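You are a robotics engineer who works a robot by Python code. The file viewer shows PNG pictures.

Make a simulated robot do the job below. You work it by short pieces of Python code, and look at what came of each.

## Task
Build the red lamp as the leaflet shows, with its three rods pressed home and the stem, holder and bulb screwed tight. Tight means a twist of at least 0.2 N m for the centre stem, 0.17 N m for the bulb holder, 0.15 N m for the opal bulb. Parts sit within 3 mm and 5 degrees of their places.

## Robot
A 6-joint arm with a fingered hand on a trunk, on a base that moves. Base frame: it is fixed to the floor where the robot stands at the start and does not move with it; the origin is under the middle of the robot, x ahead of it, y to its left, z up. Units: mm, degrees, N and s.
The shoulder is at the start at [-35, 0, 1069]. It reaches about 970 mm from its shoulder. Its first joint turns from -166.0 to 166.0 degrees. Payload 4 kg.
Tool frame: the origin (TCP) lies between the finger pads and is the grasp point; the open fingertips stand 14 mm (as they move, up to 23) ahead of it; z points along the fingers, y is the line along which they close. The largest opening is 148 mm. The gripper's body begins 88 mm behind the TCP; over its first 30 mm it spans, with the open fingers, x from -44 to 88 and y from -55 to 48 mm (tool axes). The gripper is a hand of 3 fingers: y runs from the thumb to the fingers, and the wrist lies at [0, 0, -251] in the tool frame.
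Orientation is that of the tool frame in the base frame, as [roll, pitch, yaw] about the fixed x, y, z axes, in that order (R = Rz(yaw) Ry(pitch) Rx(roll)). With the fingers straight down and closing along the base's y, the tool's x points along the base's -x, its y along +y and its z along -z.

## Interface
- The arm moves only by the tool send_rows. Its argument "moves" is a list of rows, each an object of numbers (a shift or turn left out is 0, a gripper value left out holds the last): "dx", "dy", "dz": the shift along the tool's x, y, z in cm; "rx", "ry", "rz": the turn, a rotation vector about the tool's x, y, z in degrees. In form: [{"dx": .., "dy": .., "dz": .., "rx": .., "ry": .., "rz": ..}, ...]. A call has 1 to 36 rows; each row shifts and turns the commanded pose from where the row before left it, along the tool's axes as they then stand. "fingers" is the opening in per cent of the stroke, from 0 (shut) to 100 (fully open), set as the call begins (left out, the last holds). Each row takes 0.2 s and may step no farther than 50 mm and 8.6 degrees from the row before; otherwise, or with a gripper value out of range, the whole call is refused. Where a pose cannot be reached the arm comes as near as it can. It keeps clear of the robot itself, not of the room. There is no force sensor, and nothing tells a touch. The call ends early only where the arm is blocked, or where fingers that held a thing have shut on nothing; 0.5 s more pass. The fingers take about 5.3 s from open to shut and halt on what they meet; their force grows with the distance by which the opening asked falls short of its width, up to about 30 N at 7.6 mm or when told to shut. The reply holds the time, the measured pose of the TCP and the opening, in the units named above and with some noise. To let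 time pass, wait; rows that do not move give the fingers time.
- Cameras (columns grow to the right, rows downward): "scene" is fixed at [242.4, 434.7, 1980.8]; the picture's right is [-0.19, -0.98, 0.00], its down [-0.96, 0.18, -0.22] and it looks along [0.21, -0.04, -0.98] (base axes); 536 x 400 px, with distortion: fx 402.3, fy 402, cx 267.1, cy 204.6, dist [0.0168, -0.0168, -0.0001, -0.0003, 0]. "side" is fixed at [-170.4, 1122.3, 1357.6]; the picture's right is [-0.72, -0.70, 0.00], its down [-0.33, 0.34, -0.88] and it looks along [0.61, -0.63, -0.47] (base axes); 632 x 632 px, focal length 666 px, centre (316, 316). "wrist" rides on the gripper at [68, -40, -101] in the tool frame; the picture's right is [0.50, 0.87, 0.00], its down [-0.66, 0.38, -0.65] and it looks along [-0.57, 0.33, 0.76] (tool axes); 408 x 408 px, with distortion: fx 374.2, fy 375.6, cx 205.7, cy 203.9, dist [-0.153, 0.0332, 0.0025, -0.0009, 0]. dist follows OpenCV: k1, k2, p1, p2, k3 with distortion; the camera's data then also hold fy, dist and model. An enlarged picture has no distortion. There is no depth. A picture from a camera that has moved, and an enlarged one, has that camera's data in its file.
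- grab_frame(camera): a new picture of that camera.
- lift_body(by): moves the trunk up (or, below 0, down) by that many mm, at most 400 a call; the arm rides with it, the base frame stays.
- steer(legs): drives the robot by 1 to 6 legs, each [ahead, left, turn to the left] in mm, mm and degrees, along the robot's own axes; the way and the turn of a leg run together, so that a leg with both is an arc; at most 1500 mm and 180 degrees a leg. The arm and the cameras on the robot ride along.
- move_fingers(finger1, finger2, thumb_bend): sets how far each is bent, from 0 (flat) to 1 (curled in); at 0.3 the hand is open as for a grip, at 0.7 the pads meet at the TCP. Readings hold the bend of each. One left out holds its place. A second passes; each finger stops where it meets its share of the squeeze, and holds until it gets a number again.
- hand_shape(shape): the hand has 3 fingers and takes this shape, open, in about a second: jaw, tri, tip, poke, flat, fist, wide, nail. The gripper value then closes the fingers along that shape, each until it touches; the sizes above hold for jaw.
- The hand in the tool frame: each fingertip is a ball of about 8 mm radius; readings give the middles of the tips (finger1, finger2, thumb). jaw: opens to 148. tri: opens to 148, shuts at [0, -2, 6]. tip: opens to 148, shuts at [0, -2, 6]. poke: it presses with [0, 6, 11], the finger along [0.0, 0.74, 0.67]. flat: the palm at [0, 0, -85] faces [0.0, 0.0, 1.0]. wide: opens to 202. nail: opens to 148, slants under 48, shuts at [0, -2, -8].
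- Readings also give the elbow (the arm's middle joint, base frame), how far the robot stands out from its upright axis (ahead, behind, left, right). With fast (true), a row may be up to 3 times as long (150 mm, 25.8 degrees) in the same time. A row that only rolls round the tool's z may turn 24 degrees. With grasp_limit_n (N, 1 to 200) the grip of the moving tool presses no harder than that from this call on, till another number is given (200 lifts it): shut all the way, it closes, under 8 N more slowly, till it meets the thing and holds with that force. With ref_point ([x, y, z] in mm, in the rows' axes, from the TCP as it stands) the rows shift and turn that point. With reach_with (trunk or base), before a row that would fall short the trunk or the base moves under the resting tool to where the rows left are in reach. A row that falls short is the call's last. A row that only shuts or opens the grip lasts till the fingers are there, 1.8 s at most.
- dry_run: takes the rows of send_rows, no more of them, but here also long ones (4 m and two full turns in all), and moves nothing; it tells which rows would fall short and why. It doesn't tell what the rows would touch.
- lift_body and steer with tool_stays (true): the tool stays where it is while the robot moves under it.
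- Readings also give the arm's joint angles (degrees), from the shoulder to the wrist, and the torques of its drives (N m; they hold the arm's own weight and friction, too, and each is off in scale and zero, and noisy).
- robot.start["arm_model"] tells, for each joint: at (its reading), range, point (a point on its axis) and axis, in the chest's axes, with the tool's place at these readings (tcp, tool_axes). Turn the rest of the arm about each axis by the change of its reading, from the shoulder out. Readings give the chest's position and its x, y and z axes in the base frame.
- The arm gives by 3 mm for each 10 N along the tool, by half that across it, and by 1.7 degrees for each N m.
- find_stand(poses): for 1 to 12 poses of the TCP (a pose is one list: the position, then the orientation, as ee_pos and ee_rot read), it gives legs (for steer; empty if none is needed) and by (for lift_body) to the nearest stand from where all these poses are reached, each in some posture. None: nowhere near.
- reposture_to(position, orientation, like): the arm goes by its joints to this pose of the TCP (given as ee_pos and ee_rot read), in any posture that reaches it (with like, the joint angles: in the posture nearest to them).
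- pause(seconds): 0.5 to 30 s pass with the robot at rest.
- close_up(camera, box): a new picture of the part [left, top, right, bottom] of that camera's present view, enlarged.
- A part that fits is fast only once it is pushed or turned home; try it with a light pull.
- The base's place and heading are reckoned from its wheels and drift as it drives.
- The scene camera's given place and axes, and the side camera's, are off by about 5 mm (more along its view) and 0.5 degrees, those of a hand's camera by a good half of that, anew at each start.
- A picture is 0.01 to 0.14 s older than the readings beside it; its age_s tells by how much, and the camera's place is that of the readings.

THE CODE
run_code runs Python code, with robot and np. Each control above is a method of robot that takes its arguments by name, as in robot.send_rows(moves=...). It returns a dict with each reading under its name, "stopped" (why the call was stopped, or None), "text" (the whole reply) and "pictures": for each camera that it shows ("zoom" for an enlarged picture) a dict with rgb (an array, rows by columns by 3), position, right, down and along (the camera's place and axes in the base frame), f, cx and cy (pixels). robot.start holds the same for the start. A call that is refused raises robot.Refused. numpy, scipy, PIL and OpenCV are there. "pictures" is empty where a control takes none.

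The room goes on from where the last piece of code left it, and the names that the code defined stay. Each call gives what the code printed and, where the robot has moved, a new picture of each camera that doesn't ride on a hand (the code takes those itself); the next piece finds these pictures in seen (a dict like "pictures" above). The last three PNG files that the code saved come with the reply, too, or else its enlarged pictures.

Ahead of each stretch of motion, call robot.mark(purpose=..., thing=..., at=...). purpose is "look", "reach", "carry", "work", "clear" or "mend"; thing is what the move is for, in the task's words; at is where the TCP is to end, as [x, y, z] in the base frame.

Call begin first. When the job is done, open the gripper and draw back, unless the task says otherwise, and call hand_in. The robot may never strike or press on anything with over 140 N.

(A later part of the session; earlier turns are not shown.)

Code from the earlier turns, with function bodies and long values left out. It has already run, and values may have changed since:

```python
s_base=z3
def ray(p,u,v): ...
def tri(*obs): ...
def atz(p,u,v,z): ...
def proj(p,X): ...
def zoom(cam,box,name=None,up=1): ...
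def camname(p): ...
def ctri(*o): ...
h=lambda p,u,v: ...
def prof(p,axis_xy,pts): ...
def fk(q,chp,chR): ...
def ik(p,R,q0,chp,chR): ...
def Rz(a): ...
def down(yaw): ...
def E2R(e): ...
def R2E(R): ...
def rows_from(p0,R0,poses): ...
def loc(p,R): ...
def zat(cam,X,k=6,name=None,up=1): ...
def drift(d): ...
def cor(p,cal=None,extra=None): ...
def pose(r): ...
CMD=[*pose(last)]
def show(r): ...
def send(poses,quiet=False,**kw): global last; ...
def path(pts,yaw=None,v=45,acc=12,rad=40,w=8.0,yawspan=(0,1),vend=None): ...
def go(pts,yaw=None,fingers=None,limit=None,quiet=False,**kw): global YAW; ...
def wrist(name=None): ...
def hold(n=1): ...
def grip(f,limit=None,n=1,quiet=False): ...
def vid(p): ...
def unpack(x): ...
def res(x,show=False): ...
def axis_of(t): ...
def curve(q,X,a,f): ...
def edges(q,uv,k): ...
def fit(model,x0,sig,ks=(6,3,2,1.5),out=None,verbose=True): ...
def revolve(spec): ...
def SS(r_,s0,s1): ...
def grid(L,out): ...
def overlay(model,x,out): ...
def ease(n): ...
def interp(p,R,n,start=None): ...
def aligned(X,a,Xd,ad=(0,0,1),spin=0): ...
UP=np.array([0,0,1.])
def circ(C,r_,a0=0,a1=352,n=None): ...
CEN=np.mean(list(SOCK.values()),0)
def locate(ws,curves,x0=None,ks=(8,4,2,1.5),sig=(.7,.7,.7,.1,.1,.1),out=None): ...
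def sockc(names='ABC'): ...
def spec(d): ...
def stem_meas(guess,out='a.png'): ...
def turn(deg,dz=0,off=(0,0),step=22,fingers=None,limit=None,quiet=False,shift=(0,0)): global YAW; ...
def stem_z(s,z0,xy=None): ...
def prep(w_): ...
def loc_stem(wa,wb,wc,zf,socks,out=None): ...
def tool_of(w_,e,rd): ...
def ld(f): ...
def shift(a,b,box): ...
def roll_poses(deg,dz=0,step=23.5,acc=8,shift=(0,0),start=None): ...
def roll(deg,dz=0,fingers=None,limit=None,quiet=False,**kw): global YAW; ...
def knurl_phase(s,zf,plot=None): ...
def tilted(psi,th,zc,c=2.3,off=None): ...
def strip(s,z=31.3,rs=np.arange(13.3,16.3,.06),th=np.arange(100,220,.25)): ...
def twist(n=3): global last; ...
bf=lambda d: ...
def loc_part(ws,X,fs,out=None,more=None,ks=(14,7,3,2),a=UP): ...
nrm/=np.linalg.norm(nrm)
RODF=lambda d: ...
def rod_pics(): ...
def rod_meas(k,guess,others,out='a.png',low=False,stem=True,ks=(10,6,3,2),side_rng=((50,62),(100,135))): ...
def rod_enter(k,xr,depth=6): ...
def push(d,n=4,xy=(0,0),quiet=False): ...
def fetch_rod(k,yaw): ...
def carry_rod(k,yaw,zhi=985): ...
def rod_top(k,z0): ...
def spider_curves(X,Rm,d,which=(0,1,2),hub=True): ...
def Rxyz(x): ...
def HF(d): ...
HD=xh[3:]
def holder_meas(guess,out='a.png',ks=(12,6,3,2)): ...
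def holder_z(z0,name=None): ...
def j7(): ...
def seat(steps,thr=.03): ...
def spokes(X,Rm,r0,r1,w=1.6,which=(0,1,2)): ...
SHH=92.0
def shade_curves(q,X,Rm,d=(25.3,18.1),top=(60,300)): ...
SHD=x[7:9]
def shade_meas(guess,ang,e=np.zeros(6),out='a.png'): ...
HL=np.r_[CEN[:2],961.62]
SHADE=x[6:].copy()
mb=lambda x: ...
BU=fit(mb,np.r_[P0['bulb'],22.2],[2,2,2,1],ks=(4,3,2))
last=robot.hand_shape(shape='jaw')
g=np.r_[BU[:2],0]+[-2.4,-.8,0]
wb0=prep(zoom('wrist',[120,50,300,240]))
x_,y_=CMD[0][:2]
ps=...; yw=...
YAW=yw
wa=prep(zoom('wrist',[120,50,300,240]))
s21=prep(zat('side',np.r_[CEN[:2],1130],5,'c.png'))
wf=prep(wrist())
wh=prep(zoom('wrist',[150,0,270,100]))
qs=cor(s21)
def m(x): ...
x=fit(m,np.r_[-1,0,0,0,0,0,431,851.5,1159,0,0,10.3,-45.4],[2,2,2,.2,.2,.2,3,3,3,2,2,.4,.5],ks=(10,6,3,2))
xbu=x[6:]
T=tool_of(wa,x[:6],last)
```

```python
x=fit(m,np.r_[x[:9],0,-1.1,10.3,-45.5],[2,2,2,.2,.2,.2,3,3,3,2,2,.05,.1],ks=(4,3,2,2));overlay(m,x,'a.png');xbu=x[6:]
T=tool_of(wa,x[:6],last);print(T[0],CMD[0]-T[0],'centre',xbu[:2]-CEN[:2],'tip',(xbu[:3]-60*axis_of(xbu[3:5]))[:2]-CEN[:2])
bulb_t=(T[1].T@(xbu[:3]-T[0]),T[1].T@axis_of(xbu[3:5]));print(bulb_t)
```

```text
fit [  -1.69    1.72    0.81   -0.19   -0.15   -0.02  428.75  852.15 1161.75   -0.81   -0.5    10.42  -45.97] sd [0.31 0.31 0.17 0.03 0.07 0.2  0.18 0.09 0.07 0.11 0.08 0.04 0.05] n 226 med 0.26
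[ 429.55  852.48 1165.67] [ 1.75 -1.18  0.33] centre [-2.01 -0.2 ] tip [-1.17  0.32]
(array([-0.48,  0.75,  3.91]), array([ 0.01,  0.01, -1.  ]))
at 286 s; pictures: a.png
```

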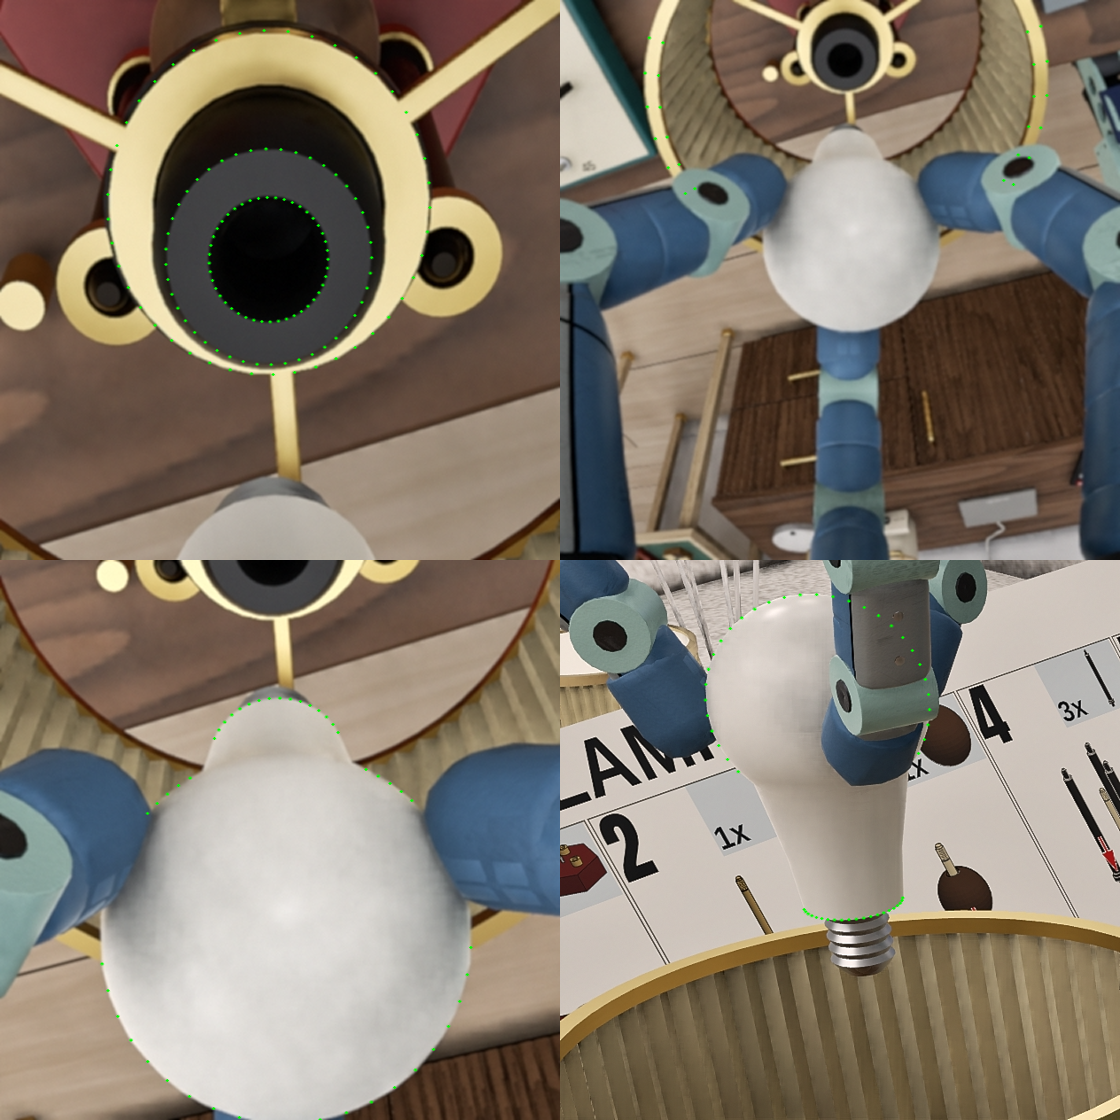

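```python
go([CMD[0]+[.6,-.1,-83.5]],v=25,acc=8)
def bulb_meas(out='a.png',ks=(10,6,3,2)):
    wf=prep(wrist());wa=prep(zoom('wrist',[115,20,305,245]))
    T0=tool_of(wf,np.array([-1.2,.3,1,0,0,0]),last);X0=T0[0]+T0[1]@bulb_t[0];a0=T0[1]@bulb_t[1]
    def m1(x):
        qa,qf=[cor(w_,extra=x[:6]) for w_ in (wa,wf)]
        L=[(qa,curve(qa,HL,UP,('c',HD[1],51,-75,75))),(qa,curve(qa,SHADE[:3],UP,('c',SHD[0],0,-100,100))),(qa,curve(qa,SHADE[:3],UP,('c',SHD[1],0,-70,70)))]
        L+=[(qf,curve(qf,SHADE[:3],UP,('c',rr,SHH,*an))) for rr in (75.9,70.9) for an in ((125,168),(192,235),(40,75),(285,320))]+[(qf,c) for c in spokes(SHADE[:3],Rz(SHADE[5]),28,62,1.9)]
        return L
    e=fit(m1,[-1.2,.3,1,0,0,0],[2,2,2,.2,.2,.2],ks=ks,verbose=False);qa=cor(wa,extra=e)
    T=tool_of(wf,e,last);X0=T[0]+T[1]@bulb_t[0];a0=T[1]@bulb_t[1]
    m2=lambda x:[(qa,curve(qa,x[:3],axis_of(x[3:5]),f)) for f in [('b',BU[3],0,-85,85),('b',BU[3],0,135,152),('b',BU[3],0,208,225),('c',10.42,-45.97,-65,65)]]
    x=fit(m2,np.r_[X0,np.degrees(a0[:2])],[1,1,1,1,1],ks=(4,3,2),verbose=False)
    overlay(lambda _:m1(e)+m2(x),None,out)
    print('tcp',T[0],CMD[0]-T[0],'centre',x[:2]-CEN[:2],'z',round(x[2],2),'tip',(x[:3]-60*axis_of(x[3:5]))[:2]-CEN[:2],'neck gap',round(x[2]-45.97-1012.62,2));return x
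xb=bulb_meas()
```

```text
t 287.5 pos [ 432.3  852.1 1079.8] err [ 0.4  0.9 -2.7] rot err [-0.04 -0.22  0.  ] open 40.2 stopped None
   q [-55.2, 28.4, 0.0, 66.4, -8.4, 79.7, -165.8] tau [-2.68, -20.64, -0.1, -6.8, -0.09, 0.07, -0.07] tips [[23.1, 13.7, 5.7], [-23.8, 14.0, 5.2], [-0.6, -25.6, 6.3]]
tcp [ 431.75  852.02 1079.66] [ 0.15 -0.82  2.84] centre [ 0.31 -0.65] z 1075.97 tip [1.19 0.01] neck gap 17.38
at 287 s; pictures: scene, side, a.png
```

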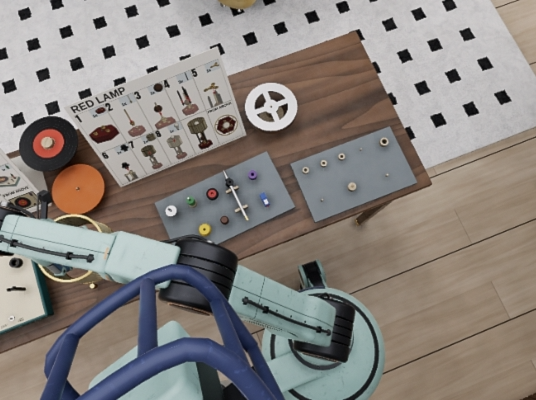

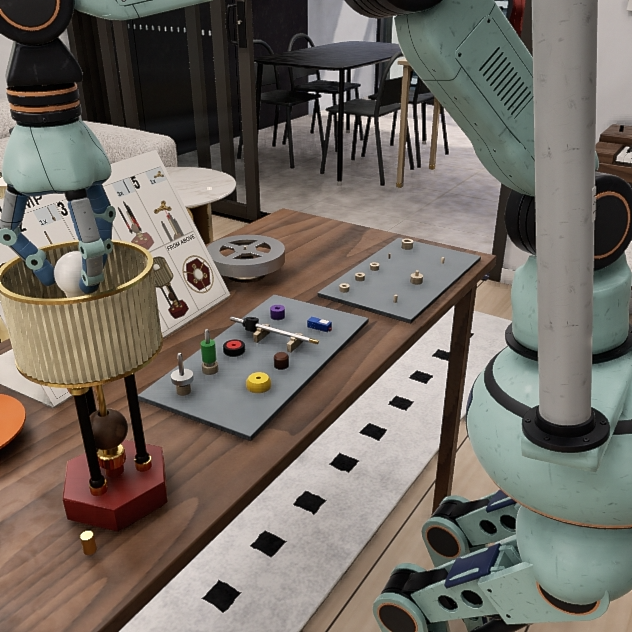

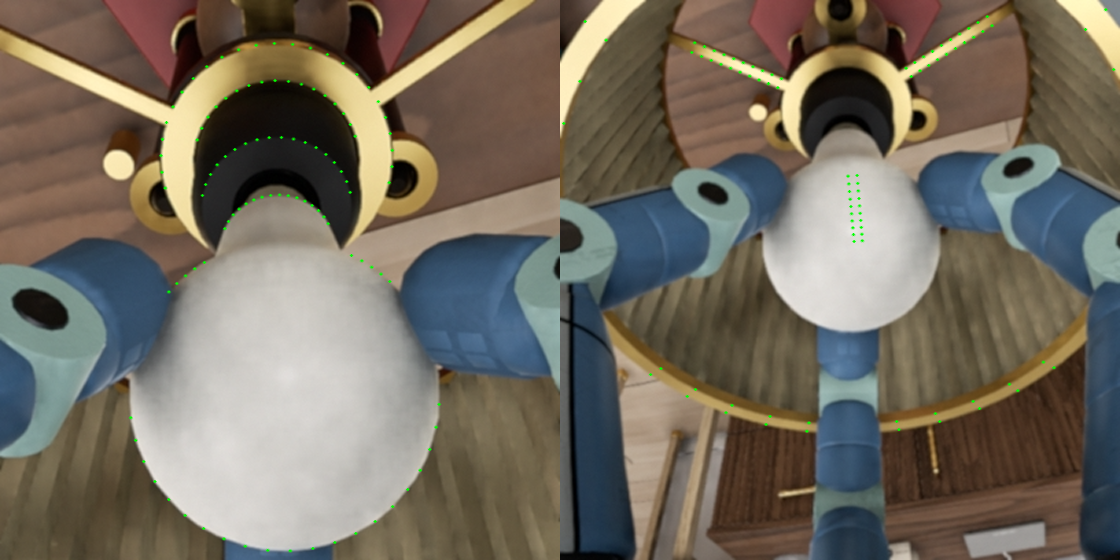

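```python
t0=last['joint torques'][1];p0=CMD[0]+[-.8,.25,0]
send([(p0+[0,0,-d],CMD[1]) for d in (.5,2,4,6.5,9)])
for i in range(4):
    if last['joint torques'][1]-t0>1.8: break
    push(2.5,2)
xb=bulb_meas()
def bulb_z(z0,name=None):
    qs=cor(prep(zat('side',np.r_[CEN[:2],1075],6,name)))
    return fit(lambda x:[(qs,curve(qs,np.r_[CEN[:2],x[0]]+x[1]*nrm,UP,('b',BU[3],0,-60,60)))],[z0,0],[3,.1],ks=(10,5,3,2))[0]
zb=bulb_z(xb[2],'b.png')
```

```text
t 288.7 pos [ 432.   852.9 1071.6] err [ 0.9   1.45 -1.9 ] rot err [-0.1 -0.3  0. ] open 40.2 stopped None
   q [-55.2, 28.5, 0.0, 67.5, -8.5, 78.4, -165.6] tau [-3.12, -19.75, -0.21, -6.2, 0.27, 0.2, -0.08] tips [[23.1, 13.7, 5.7], [-23.8, 14.0, 5.2], [0.1, -27.2, 5.5]]
t 289.5 pos [ 431.7  852.9 1071.1] err [0.6  1.45 0.1 ] rot err [ 0.04 -0.28 -0.1 ] open 40.1 stopped None
   q [-55.2, 28.5, 0.0, 67.7, -8.5, 78.2, -165.6] tau [-3.52, -17.39, -0.17, -4.21, 0.29, 0.36, -0.05] tips [[23.1, 13.7, 5.7], [-23.8, 14.0, 5.2], [0.1, -27.2, 5.5]]
tcp [ 431.41  852.47 1070.91] [-0.31 -1.02  0.09] centre [ 0.09 -0.12] z 1067.81 tip [ 0.87 -0.14] neck gap 9.22
fit [1067.34   -0.16] sd [0.05 0.07] n 10 med 0.26
at 289 s; pictures: scene, side, a.png, b.png
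```

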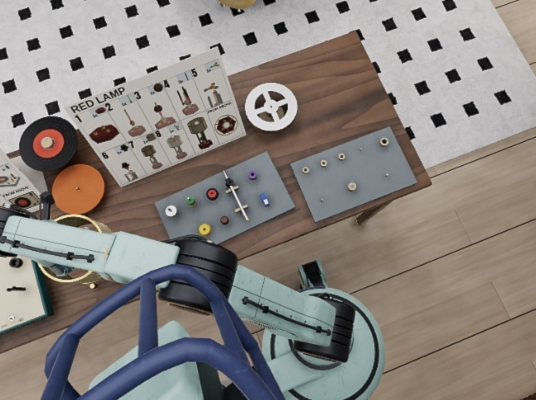

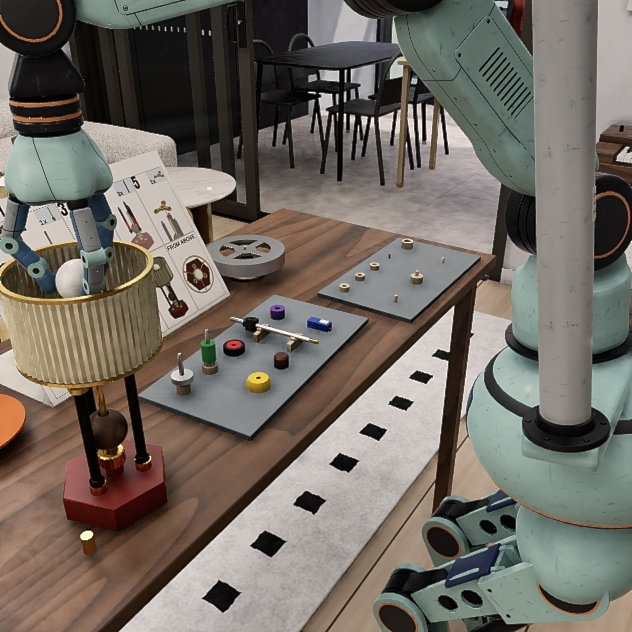

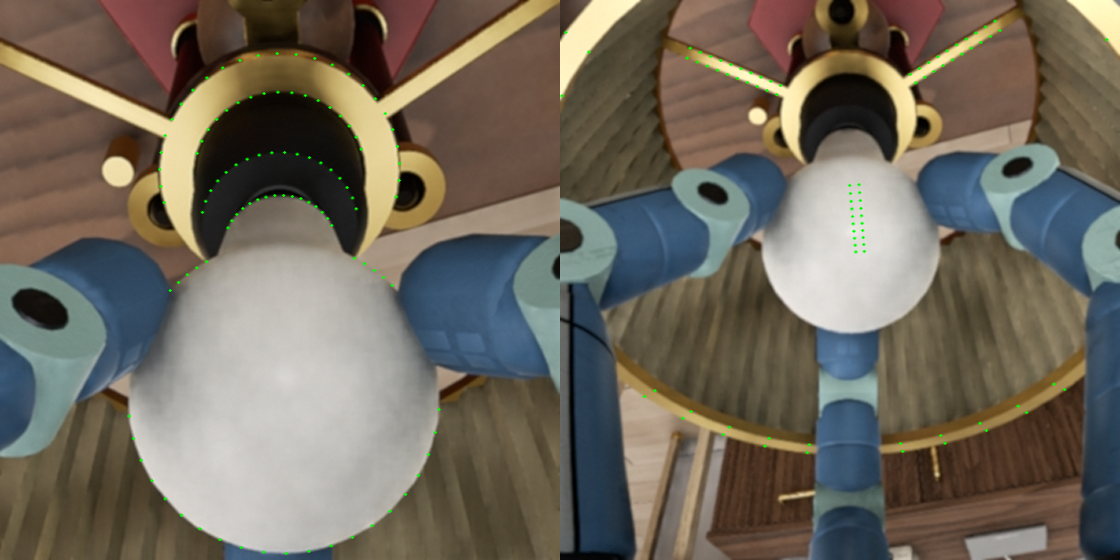

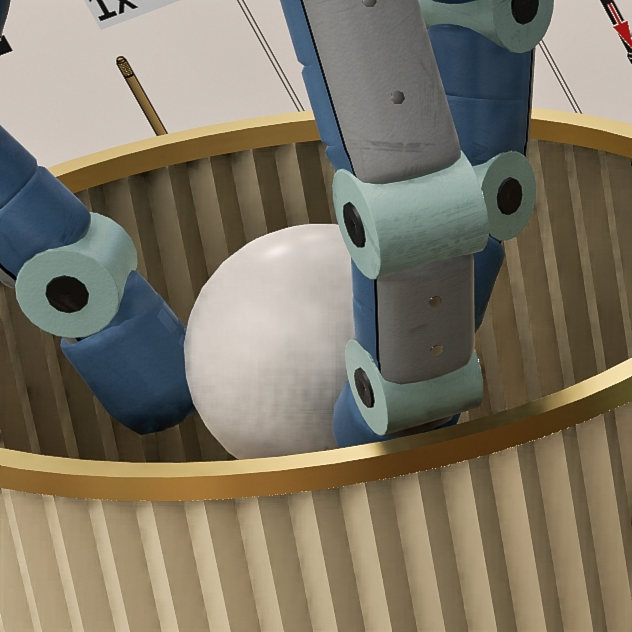

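```python
robot.mark(purpose='work',thing='opal bulb',at=[431,852,1063])
ps=roll_poses(331,dz=-2.1);ps=[(p+np.array([.4,-.2,0])*min(1,(i+1)/6),R) for i,(p,R) in enumerate(ps)];send(ps);YAW-=331
z=bulb_z(zb-2,'b.png');print('sunk',zb-z);zb=z
xb=bulb_meas()
```

```text
t 293.2 pos [ 432.1  852.3 1067.7] err [ 0.6   1.05 -1.2 ] rot err [ 0.04 -0.41 -0.2 ] open 40.7 stopped None
   q [-55.1, 28.5, 0.0, 68.0, -8.5, 77.8, 165.4] tau [-2.26, -18.7, -0.22, -5.1, -0.21, 0.42, -0.03] tips [[23.1, 13.7, 5.7], [-23.8, 14.0, 5.2], [0.0, -25.8, 4.8]]
fit [1064.96   -0.31] sd [0.03 0.05] n 15 med 0.31
sunk 2.3860391591003918
tcp [ 431.33  852.91 1068.3 ] [ 0.17 -1.66  0.6 ] centre [0.21 0.11] z 1065.44 tip [0.93 0.39] neck gap 6.85
at 293 s; pictures: scene, side, b.png, a.png
```

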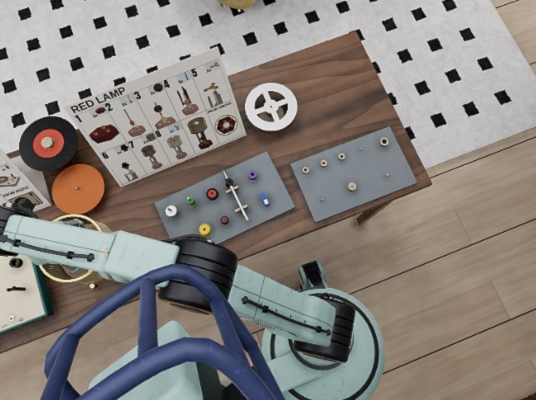

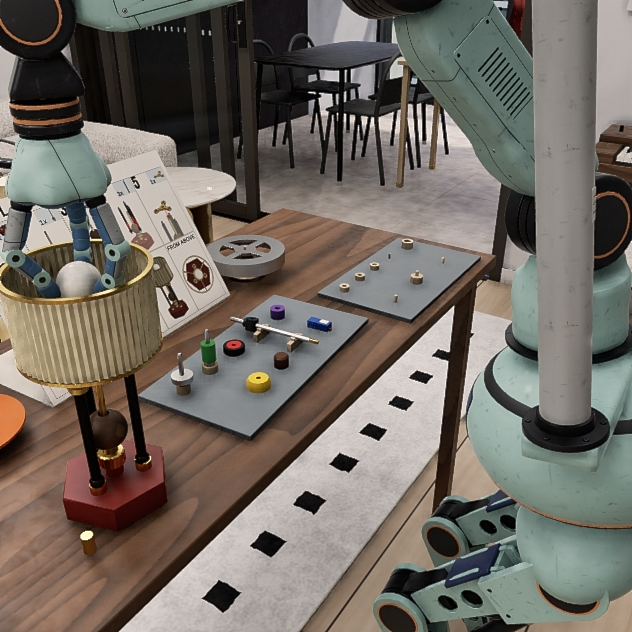

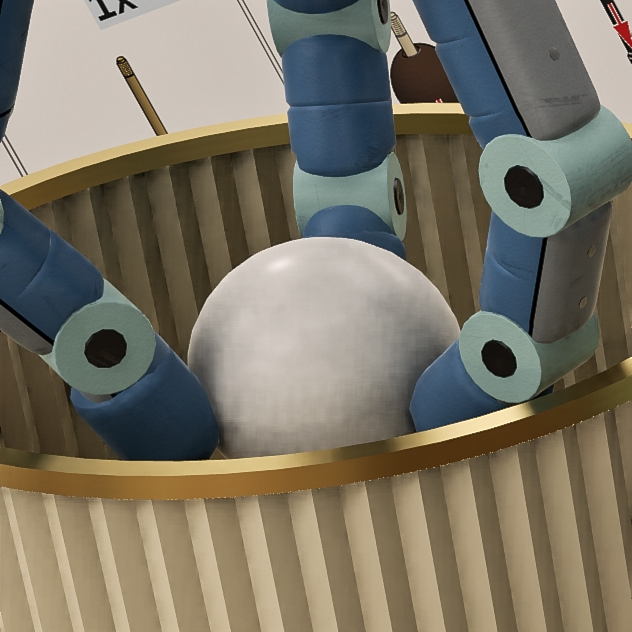

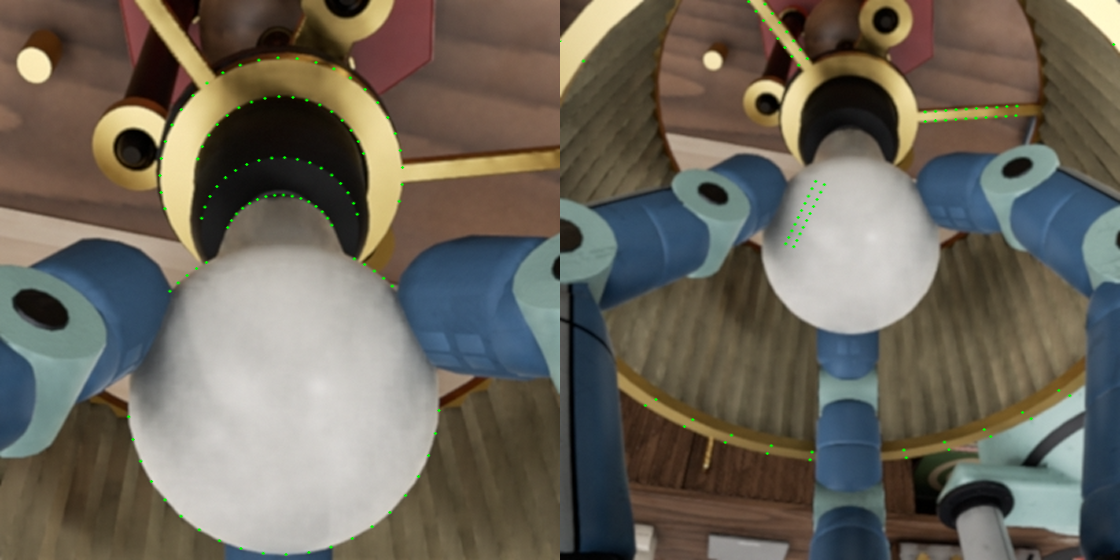

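```python
roll(-332,dz=1.5,fingers=35,quiet=True)
roll(332,dz=-2.5,fingers=0,limit=8)
z=bulb_z(zb-2.4,'b.png');print('sunk',zb-z);zb=z
ok=last['joint torques'][6]>.03
if not ok:
    roll(-332,fingers=35,quiet=True)
    roll(150,dz=-1.15,fingers=0,limit=8)
    z=bulb_z(zb-1.1,'b.png');print('sunk',zb-z);zb=z
xb=bulb_meas()
```

```text
t 303.0 pos [ 431.9  852.5 1066.1] err [ 0.4   1.25 -1.8 ] rot err [-0.01 -0.1   0.4 ] open 40.9 stopped None
   q [-55.0, 28.6, 0.0, 68.3, -8.3, 77.5, 164.8] tau [-2.65, -21.76, -0.26, -7.66, -0.09, -0.12, -0.09] tips [[24.2, 13.1, 5.5], [-22.9, 14.5, 4.9], [0.3, -27.5, 5.1]]
fit [1062.41    0.15] sd [0.03 0.04] n 15 med 0.24
sunk 2.543228068500639
t 311.6 pos [ 431.2  851.9 1063.9] err [-0.3   0.65 -2.85] rot err [ 0.07 -0.31  0.4 ] open 40.3 stopped None
   q [-55.1, 28.5, 0.0, 68.7, -8.4, 77.1, -17.0] tau [-2.23, -20.42, -0.21, -6.73, 0.02, 0.26, -0.08] tips [[23.7, 13.0, 5.8], [-23.4, 14.0, 5.5], [0.2, -27.1, 5.7]]
fit [1061.29   -0.07] sd [0.06 0.07] n 9 med 0.29
sunk 1.1204062461845297
tcp [ 430.14  852.51 1064.16] [ 1.36 -1.26  2.59] centre [-0.52 -0.06] z 1061.79 tip [-0.82 -0.38] neck gap 3.2
at 312 s; pictures: scene, side, b.png, a.png
```

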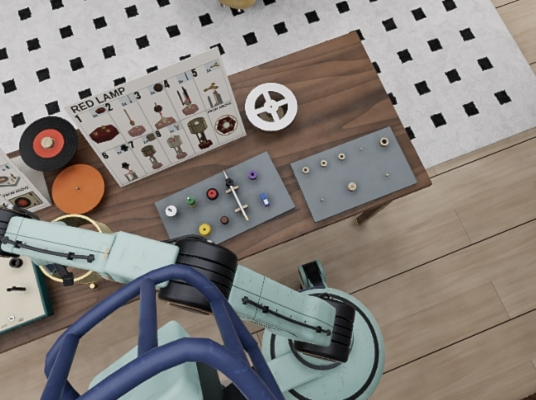

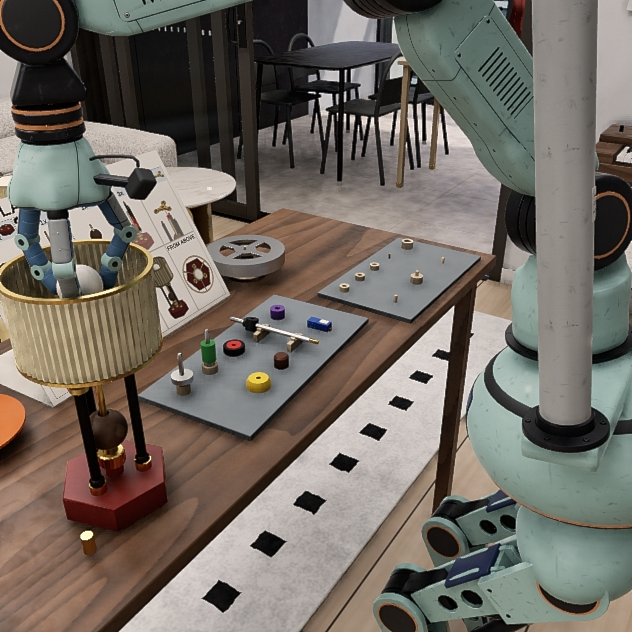

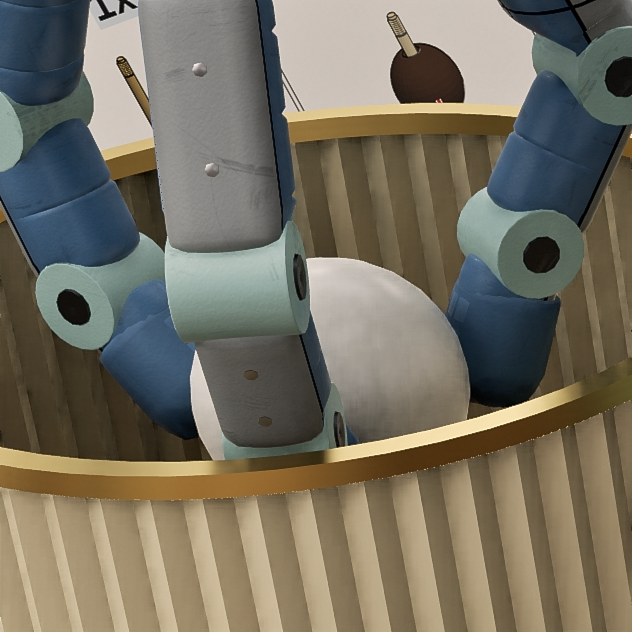

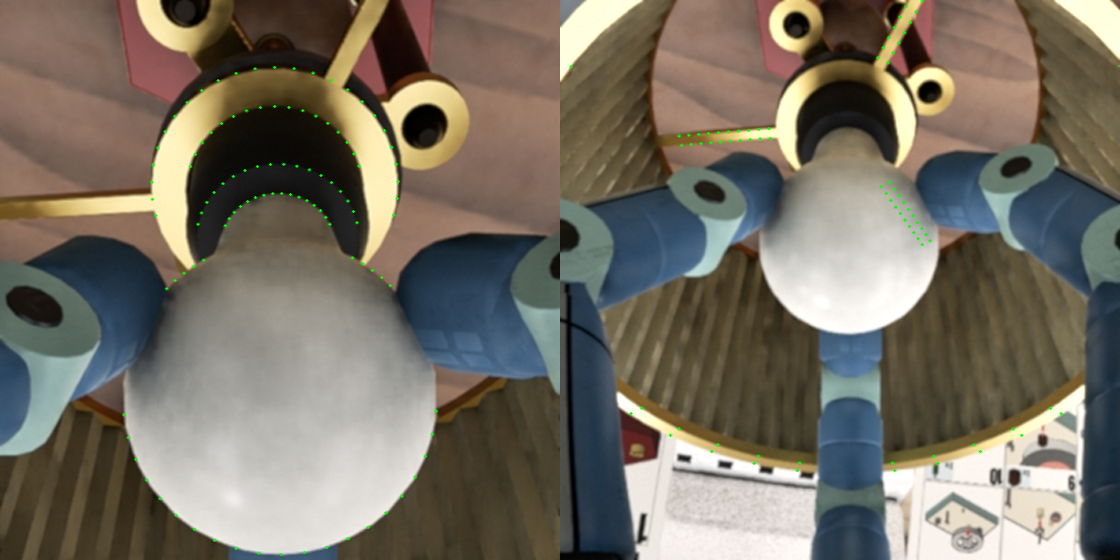

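```python
def seat(steps,thr=.02,pitch=2.8):
    for d in steps:
        if j7()+d>168: return False
        roll(d,dz=-d/360*pitch,quiet=True,acc=16);print('j7',j7(),'tau',last['joint torques'][6],last['fingertips'])
        if last['joint torques'][6]>thr: return True
    return False
ok=seat([90,45,45])
z=bulb_z(zb-1.3,'b.png');print('sunk',zb-z);zb=z
if not ok:
    roll(-270,fingers=35,quiet=True)
    roll(70,dz=-.55,fingers=0,limit=8,acc=12)
    ok=last['joint torques'][6]>.02 or seat([23]*8)
    z=bulb_z(zb-1,'b.png');print('sunk',zb-z);zb=z
print(ok,YAW);xb=bulb_meas()
```

```text
j7 73.0 tau -0.12 [[23.7, 13.0, 5.8], [-23.4, 14.0, 5.5], [0.2, -27.1, 5.7]]
j7 118.1 tau -0.07 [[22.8, 14.4, 4.6], [-23.6, 12.8, 5.6], [0.2, -27.1, 5.7]]
j7 163.0 tau -0.04 [[24.7, 12.8, 6.4], [-23.5, 14.0, 6.2], [0.2, -27.1, 5.7]]
fit [1059.82    0.08] sd [0.03 0.04] n 15 med 0.25
sunk 1.477505555270909
t 322.9 pos [ 431.8  851.1 1061.2] err [ 0.3  -0.15 -3.6 ] rot err [0.1  0.02 0.6 ] open 40.1 stopped None
   q [-54.9, 28.7, 0.0, 68.7, -8.2, 77.1, -37.5] tau [-2.75, -21.68, -0.24, -7.36, -0.09, 0.14, -0.03] tips [[23.7, 13.3, 5.3], [-22.9, 13.9, 5.0], [0.4, -26.5, 5.2]]
j7 -14.5 tau 0.11 [[23.9, 11.4, 4.8], [-22.4, 16.5, 4.8], [0.6, -25.8, 5.0]]
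fit [1059.34   -0.16] sd [0.06 0.07] n 10 med 0.42
sunk 0.4790966420503082
True -9
tcp [ 430.23  851.55 1061.48] [ 1.27 -0.3   3.14] centre [-0.39 -0.05] z 1059.69 tip [-0.66 -0.38] neck gap 1.1
at 324 s; pictures: scene, side, b.png, a.png
```

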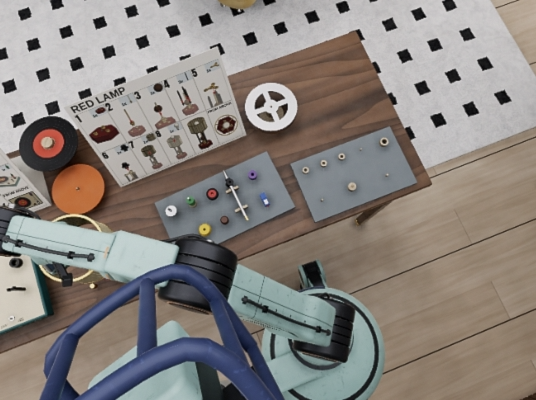

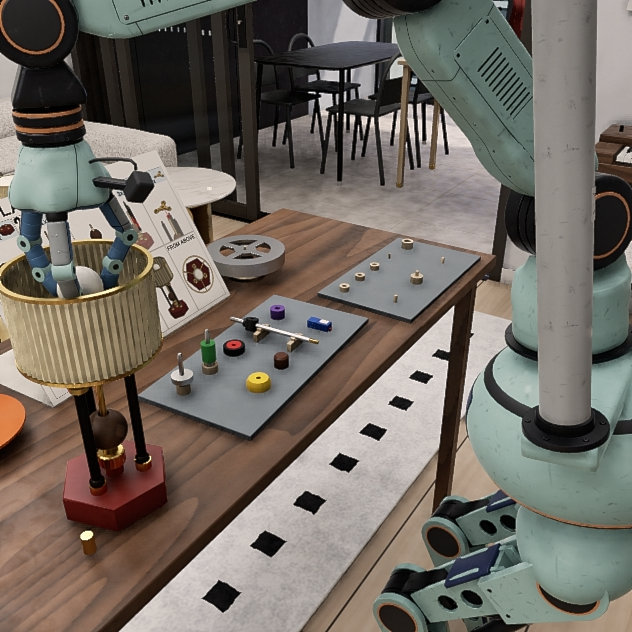

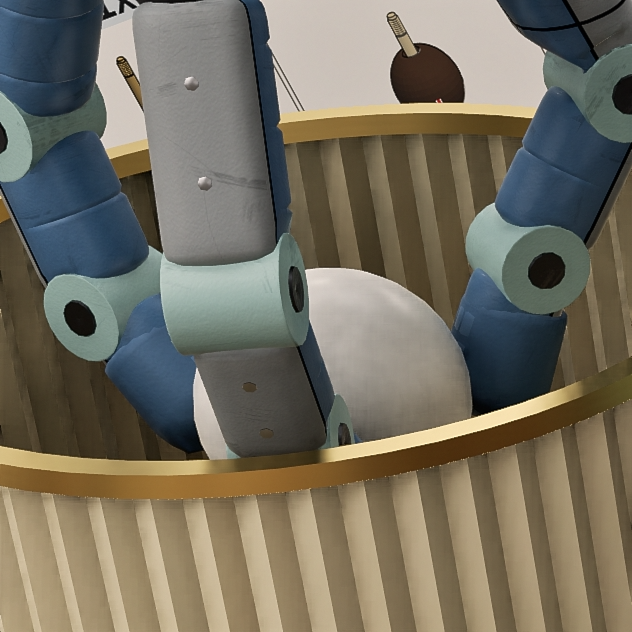

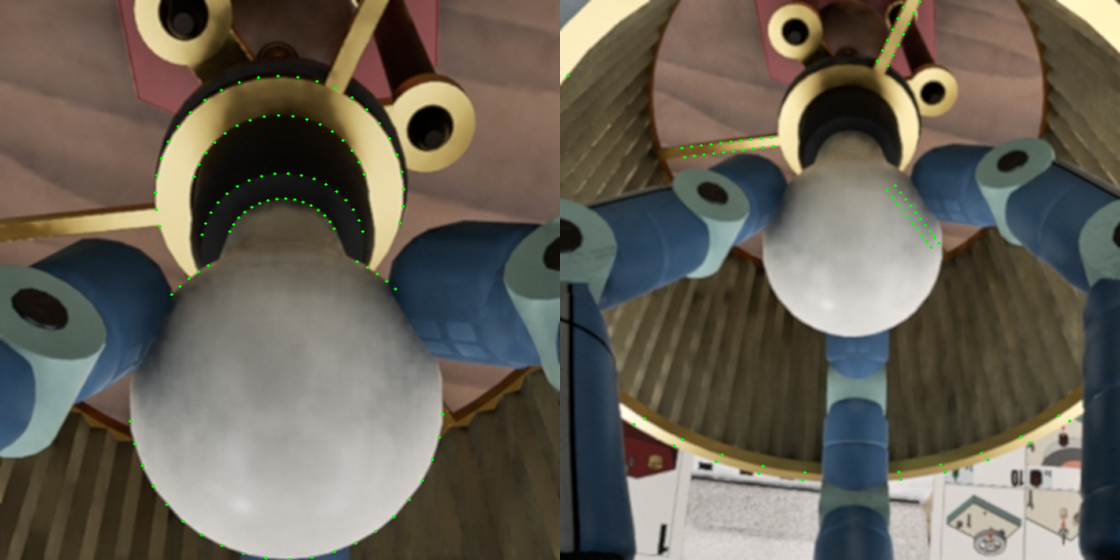

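```python
ps=hold()+roll_poses(5,acc=3);YAW-=5
send(ps,fingers=0,grasp_limit_n=14)
twist(2)
```

```text
t 324.7 pos [ 430.2  851.7 1061.5] err [-1.3   0.45 -3.12] rot err [-0.24 -0.15  0.9 ] open 40.1 stopped None
   q [-55.1, 28.6, 0.0, 69.1, -8.5, 76.9, -9.6] tau [-1.66, -23.18, -0.11, -9.29, -0.29, 0.06, 0.23] tips [[23.2, 12.0, 5.2], [-22.5, 14.0, 4.7], [0.6, -25.8, 5.0]]
tau7 [0.23, 0.16, 0.21] net 0.275
at 326 s; pictures: scene, side
```

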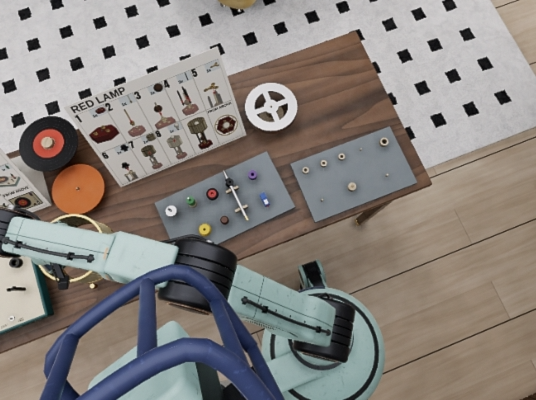

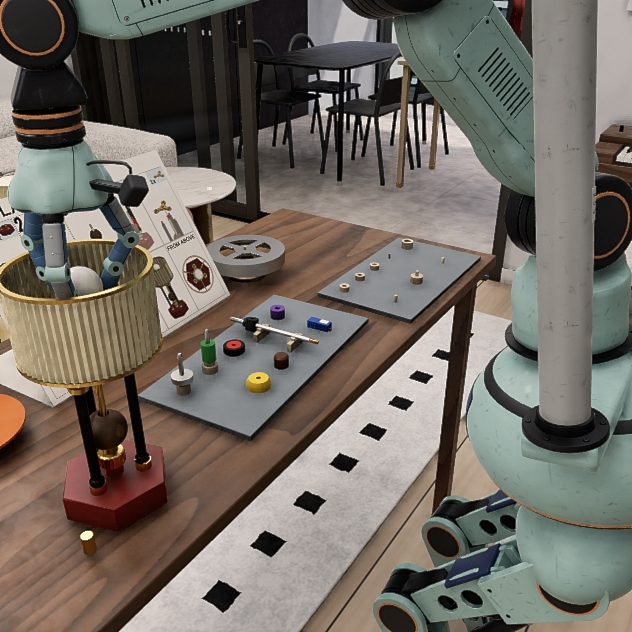

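```python
robot.mark(purpose='clear',thing='opal bulb',at=[510,560,1150])
grip(36)
x_,y_=CMD[0][:2]
go([(x_,y_,1150),(510,560,1150)],yaw=0,rad=[(28,60)],acc=9,yawspan=(.3,1))
sf=prep(zat('side',np.r_[CEN[:2],930],1.9,'a.png'));tf=prep(zat('scene',np.r_[CEN[:2],990],3.6,'b.png',2))
qs,qt=cor(sf),cor(tf)
def m(x):
    X=x[:3];Rm=Rxyz(x[3:]);a=Rm@UP
    return [(q,curve(q,X,a,f)) for q in (qs,qt) for f in [('c',75.9,SHH,0,352),('c',70.9,SHH,0,352),('c',75.9,-3.1,-80,80)]]+[(qt,c) for c in spokes(X,Rm,48,66,1.9,(1,))+spokes(X,Rm,28,42,1.9,(0,2))]
x=fit(m,SHADE,[2,2,2,2,2,4],ks=(3,2,1.5));print('shade',x[:2]-CEN[:2],x[2:]);overlay(m,x,'c.png')
print('bulb z',bulb_z(zb))
sN=zoom('side',[50,420,190,560]);gg=lambda p:p['rgb'].astype(np.float32).mean(2)
for nm,box in dict(left=(30,320,120,470),right=(480,240,560,400),pin=(120,490,230,620)).items(): print(nm,shift(gg(s_base),gg(sN),box))
```

```text
t 327.4 pos [ 432.7  852.3 1062.6] err [ 1.2   1.05 -2.02] rot err [-0.17 -0.27  0.5 ] open 55.2 stopped None
   q [-55.0, 28.8, 0.0, 68.6, -8.4, 77.2, -9.1] tau [-2.15, -19.99, -0.01, -6.17, -0.06, 0.14, -0.05] tips [[29.5, 18.6, 6.0], [-30.5, 17.3, 6.4], [-0.3, -34.8, 4.4]]
t 330.7 pos [ 509.7  561.9 1148.7] err [-0.3  1.9 -1.3] rot err [ 0.  -0.3  0.2] open 55.2 stopped None
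   q [-25.8, -3.2, 0.0, 96.9, -4.5, 77.3, -53.0] tau [0.04, -11.16, -0.22, -6.81, -0.11, 0.22, -0.11] tips [[29.5, 18.6, 6.0], [-30.5, 17.3, 6.4], [-0.3, -34.8, 4.4]]
fit [431.37 852.34 990.96   0.02   0.   -62.04] sd [0.06 0.05 0.04 0.04 0.03 0.09] n 254 med 0.24
shade [ 0.61 -0.01] [990.96   0.02   0.   -62.04]
fit [1059.14   -0.03] sd [0.03 0.04] n 15 med 0.23
bulb z 1059.1414543735525
left (array([ 0.25, -0.27]), 0.995)
right (array([0.11, 0.4 ]), 0.99)
pin (array([ 0.01, -0.02]), 0.997)
at 331 s; pictures: scene, side, a.png, b.png, c.png
```

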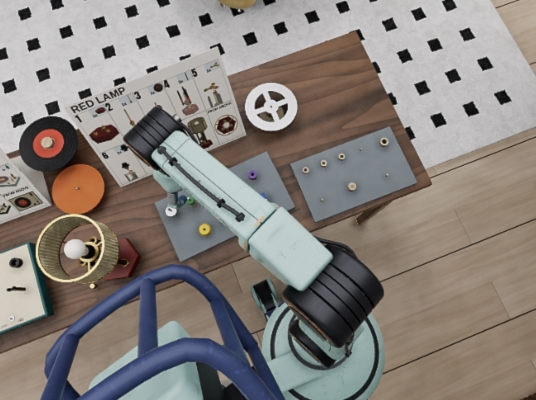

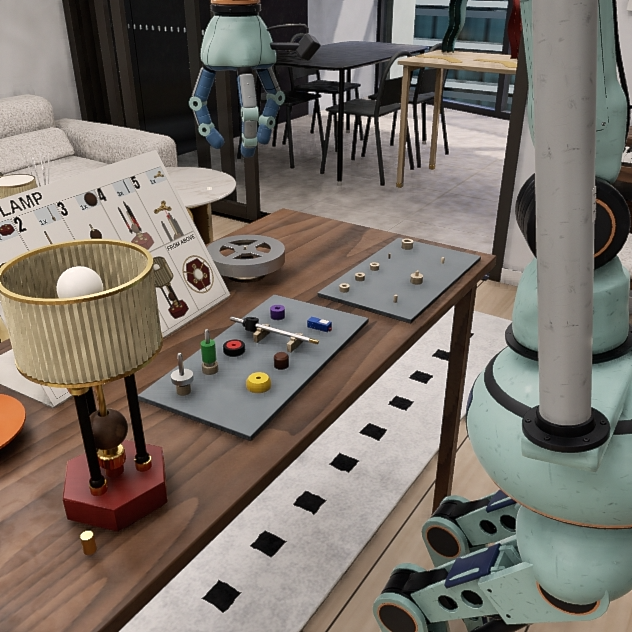

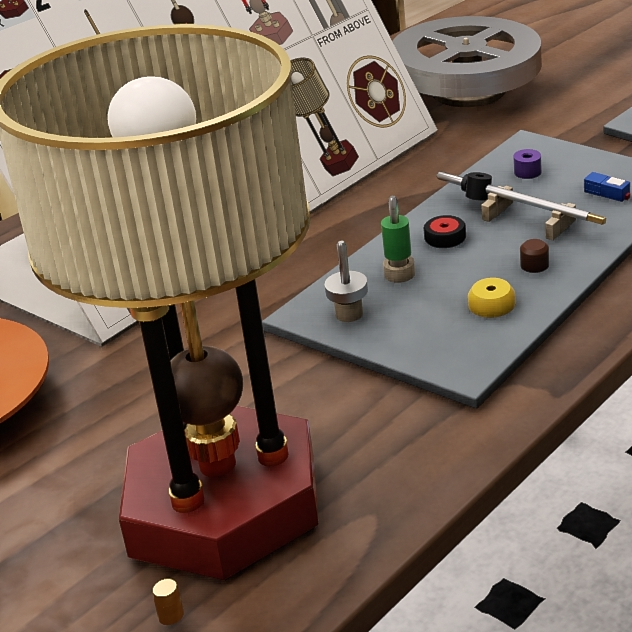

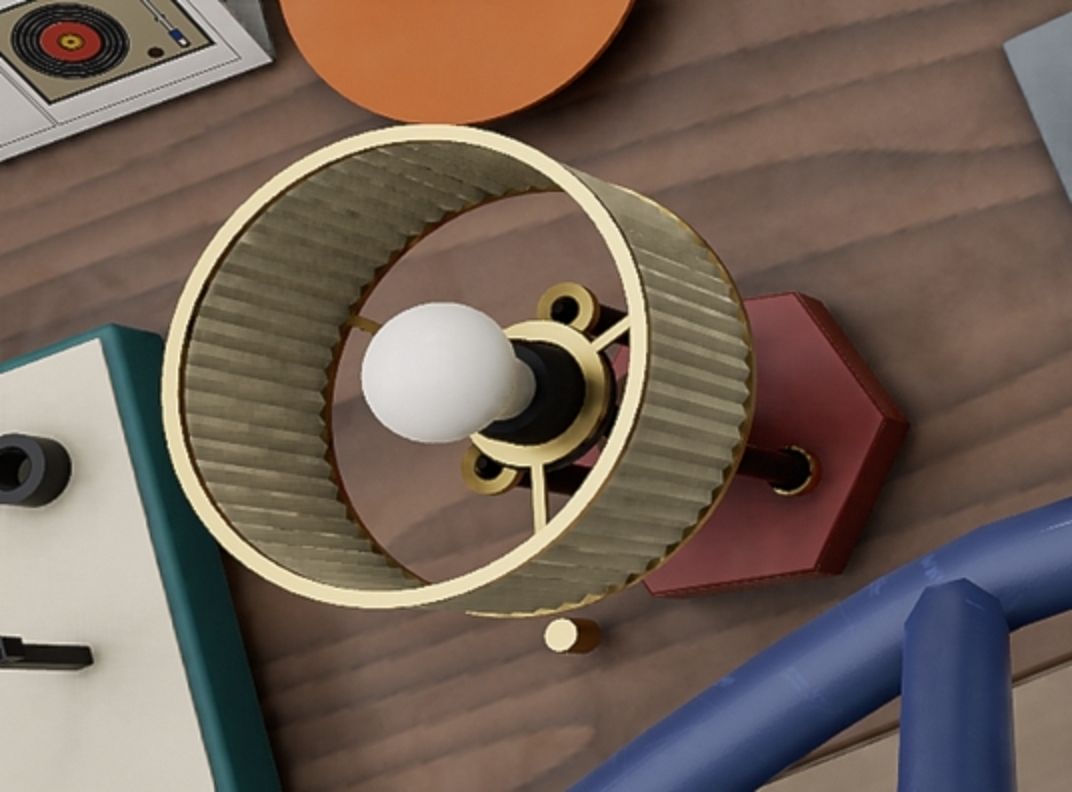

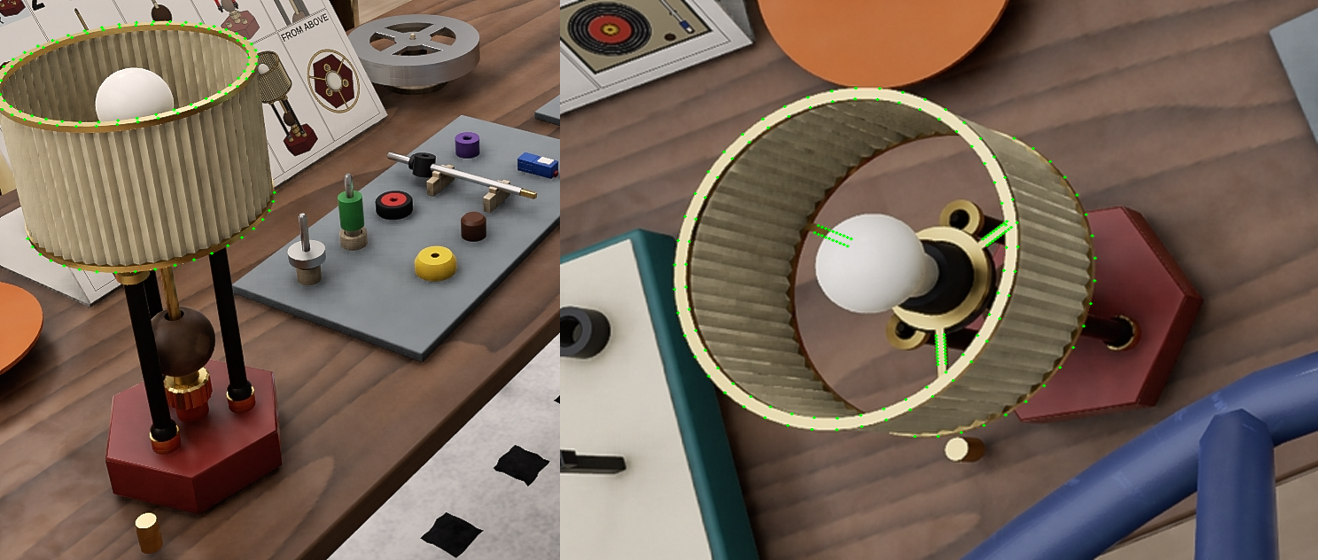

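Request:
hand_in()

```text
Handed in.
```

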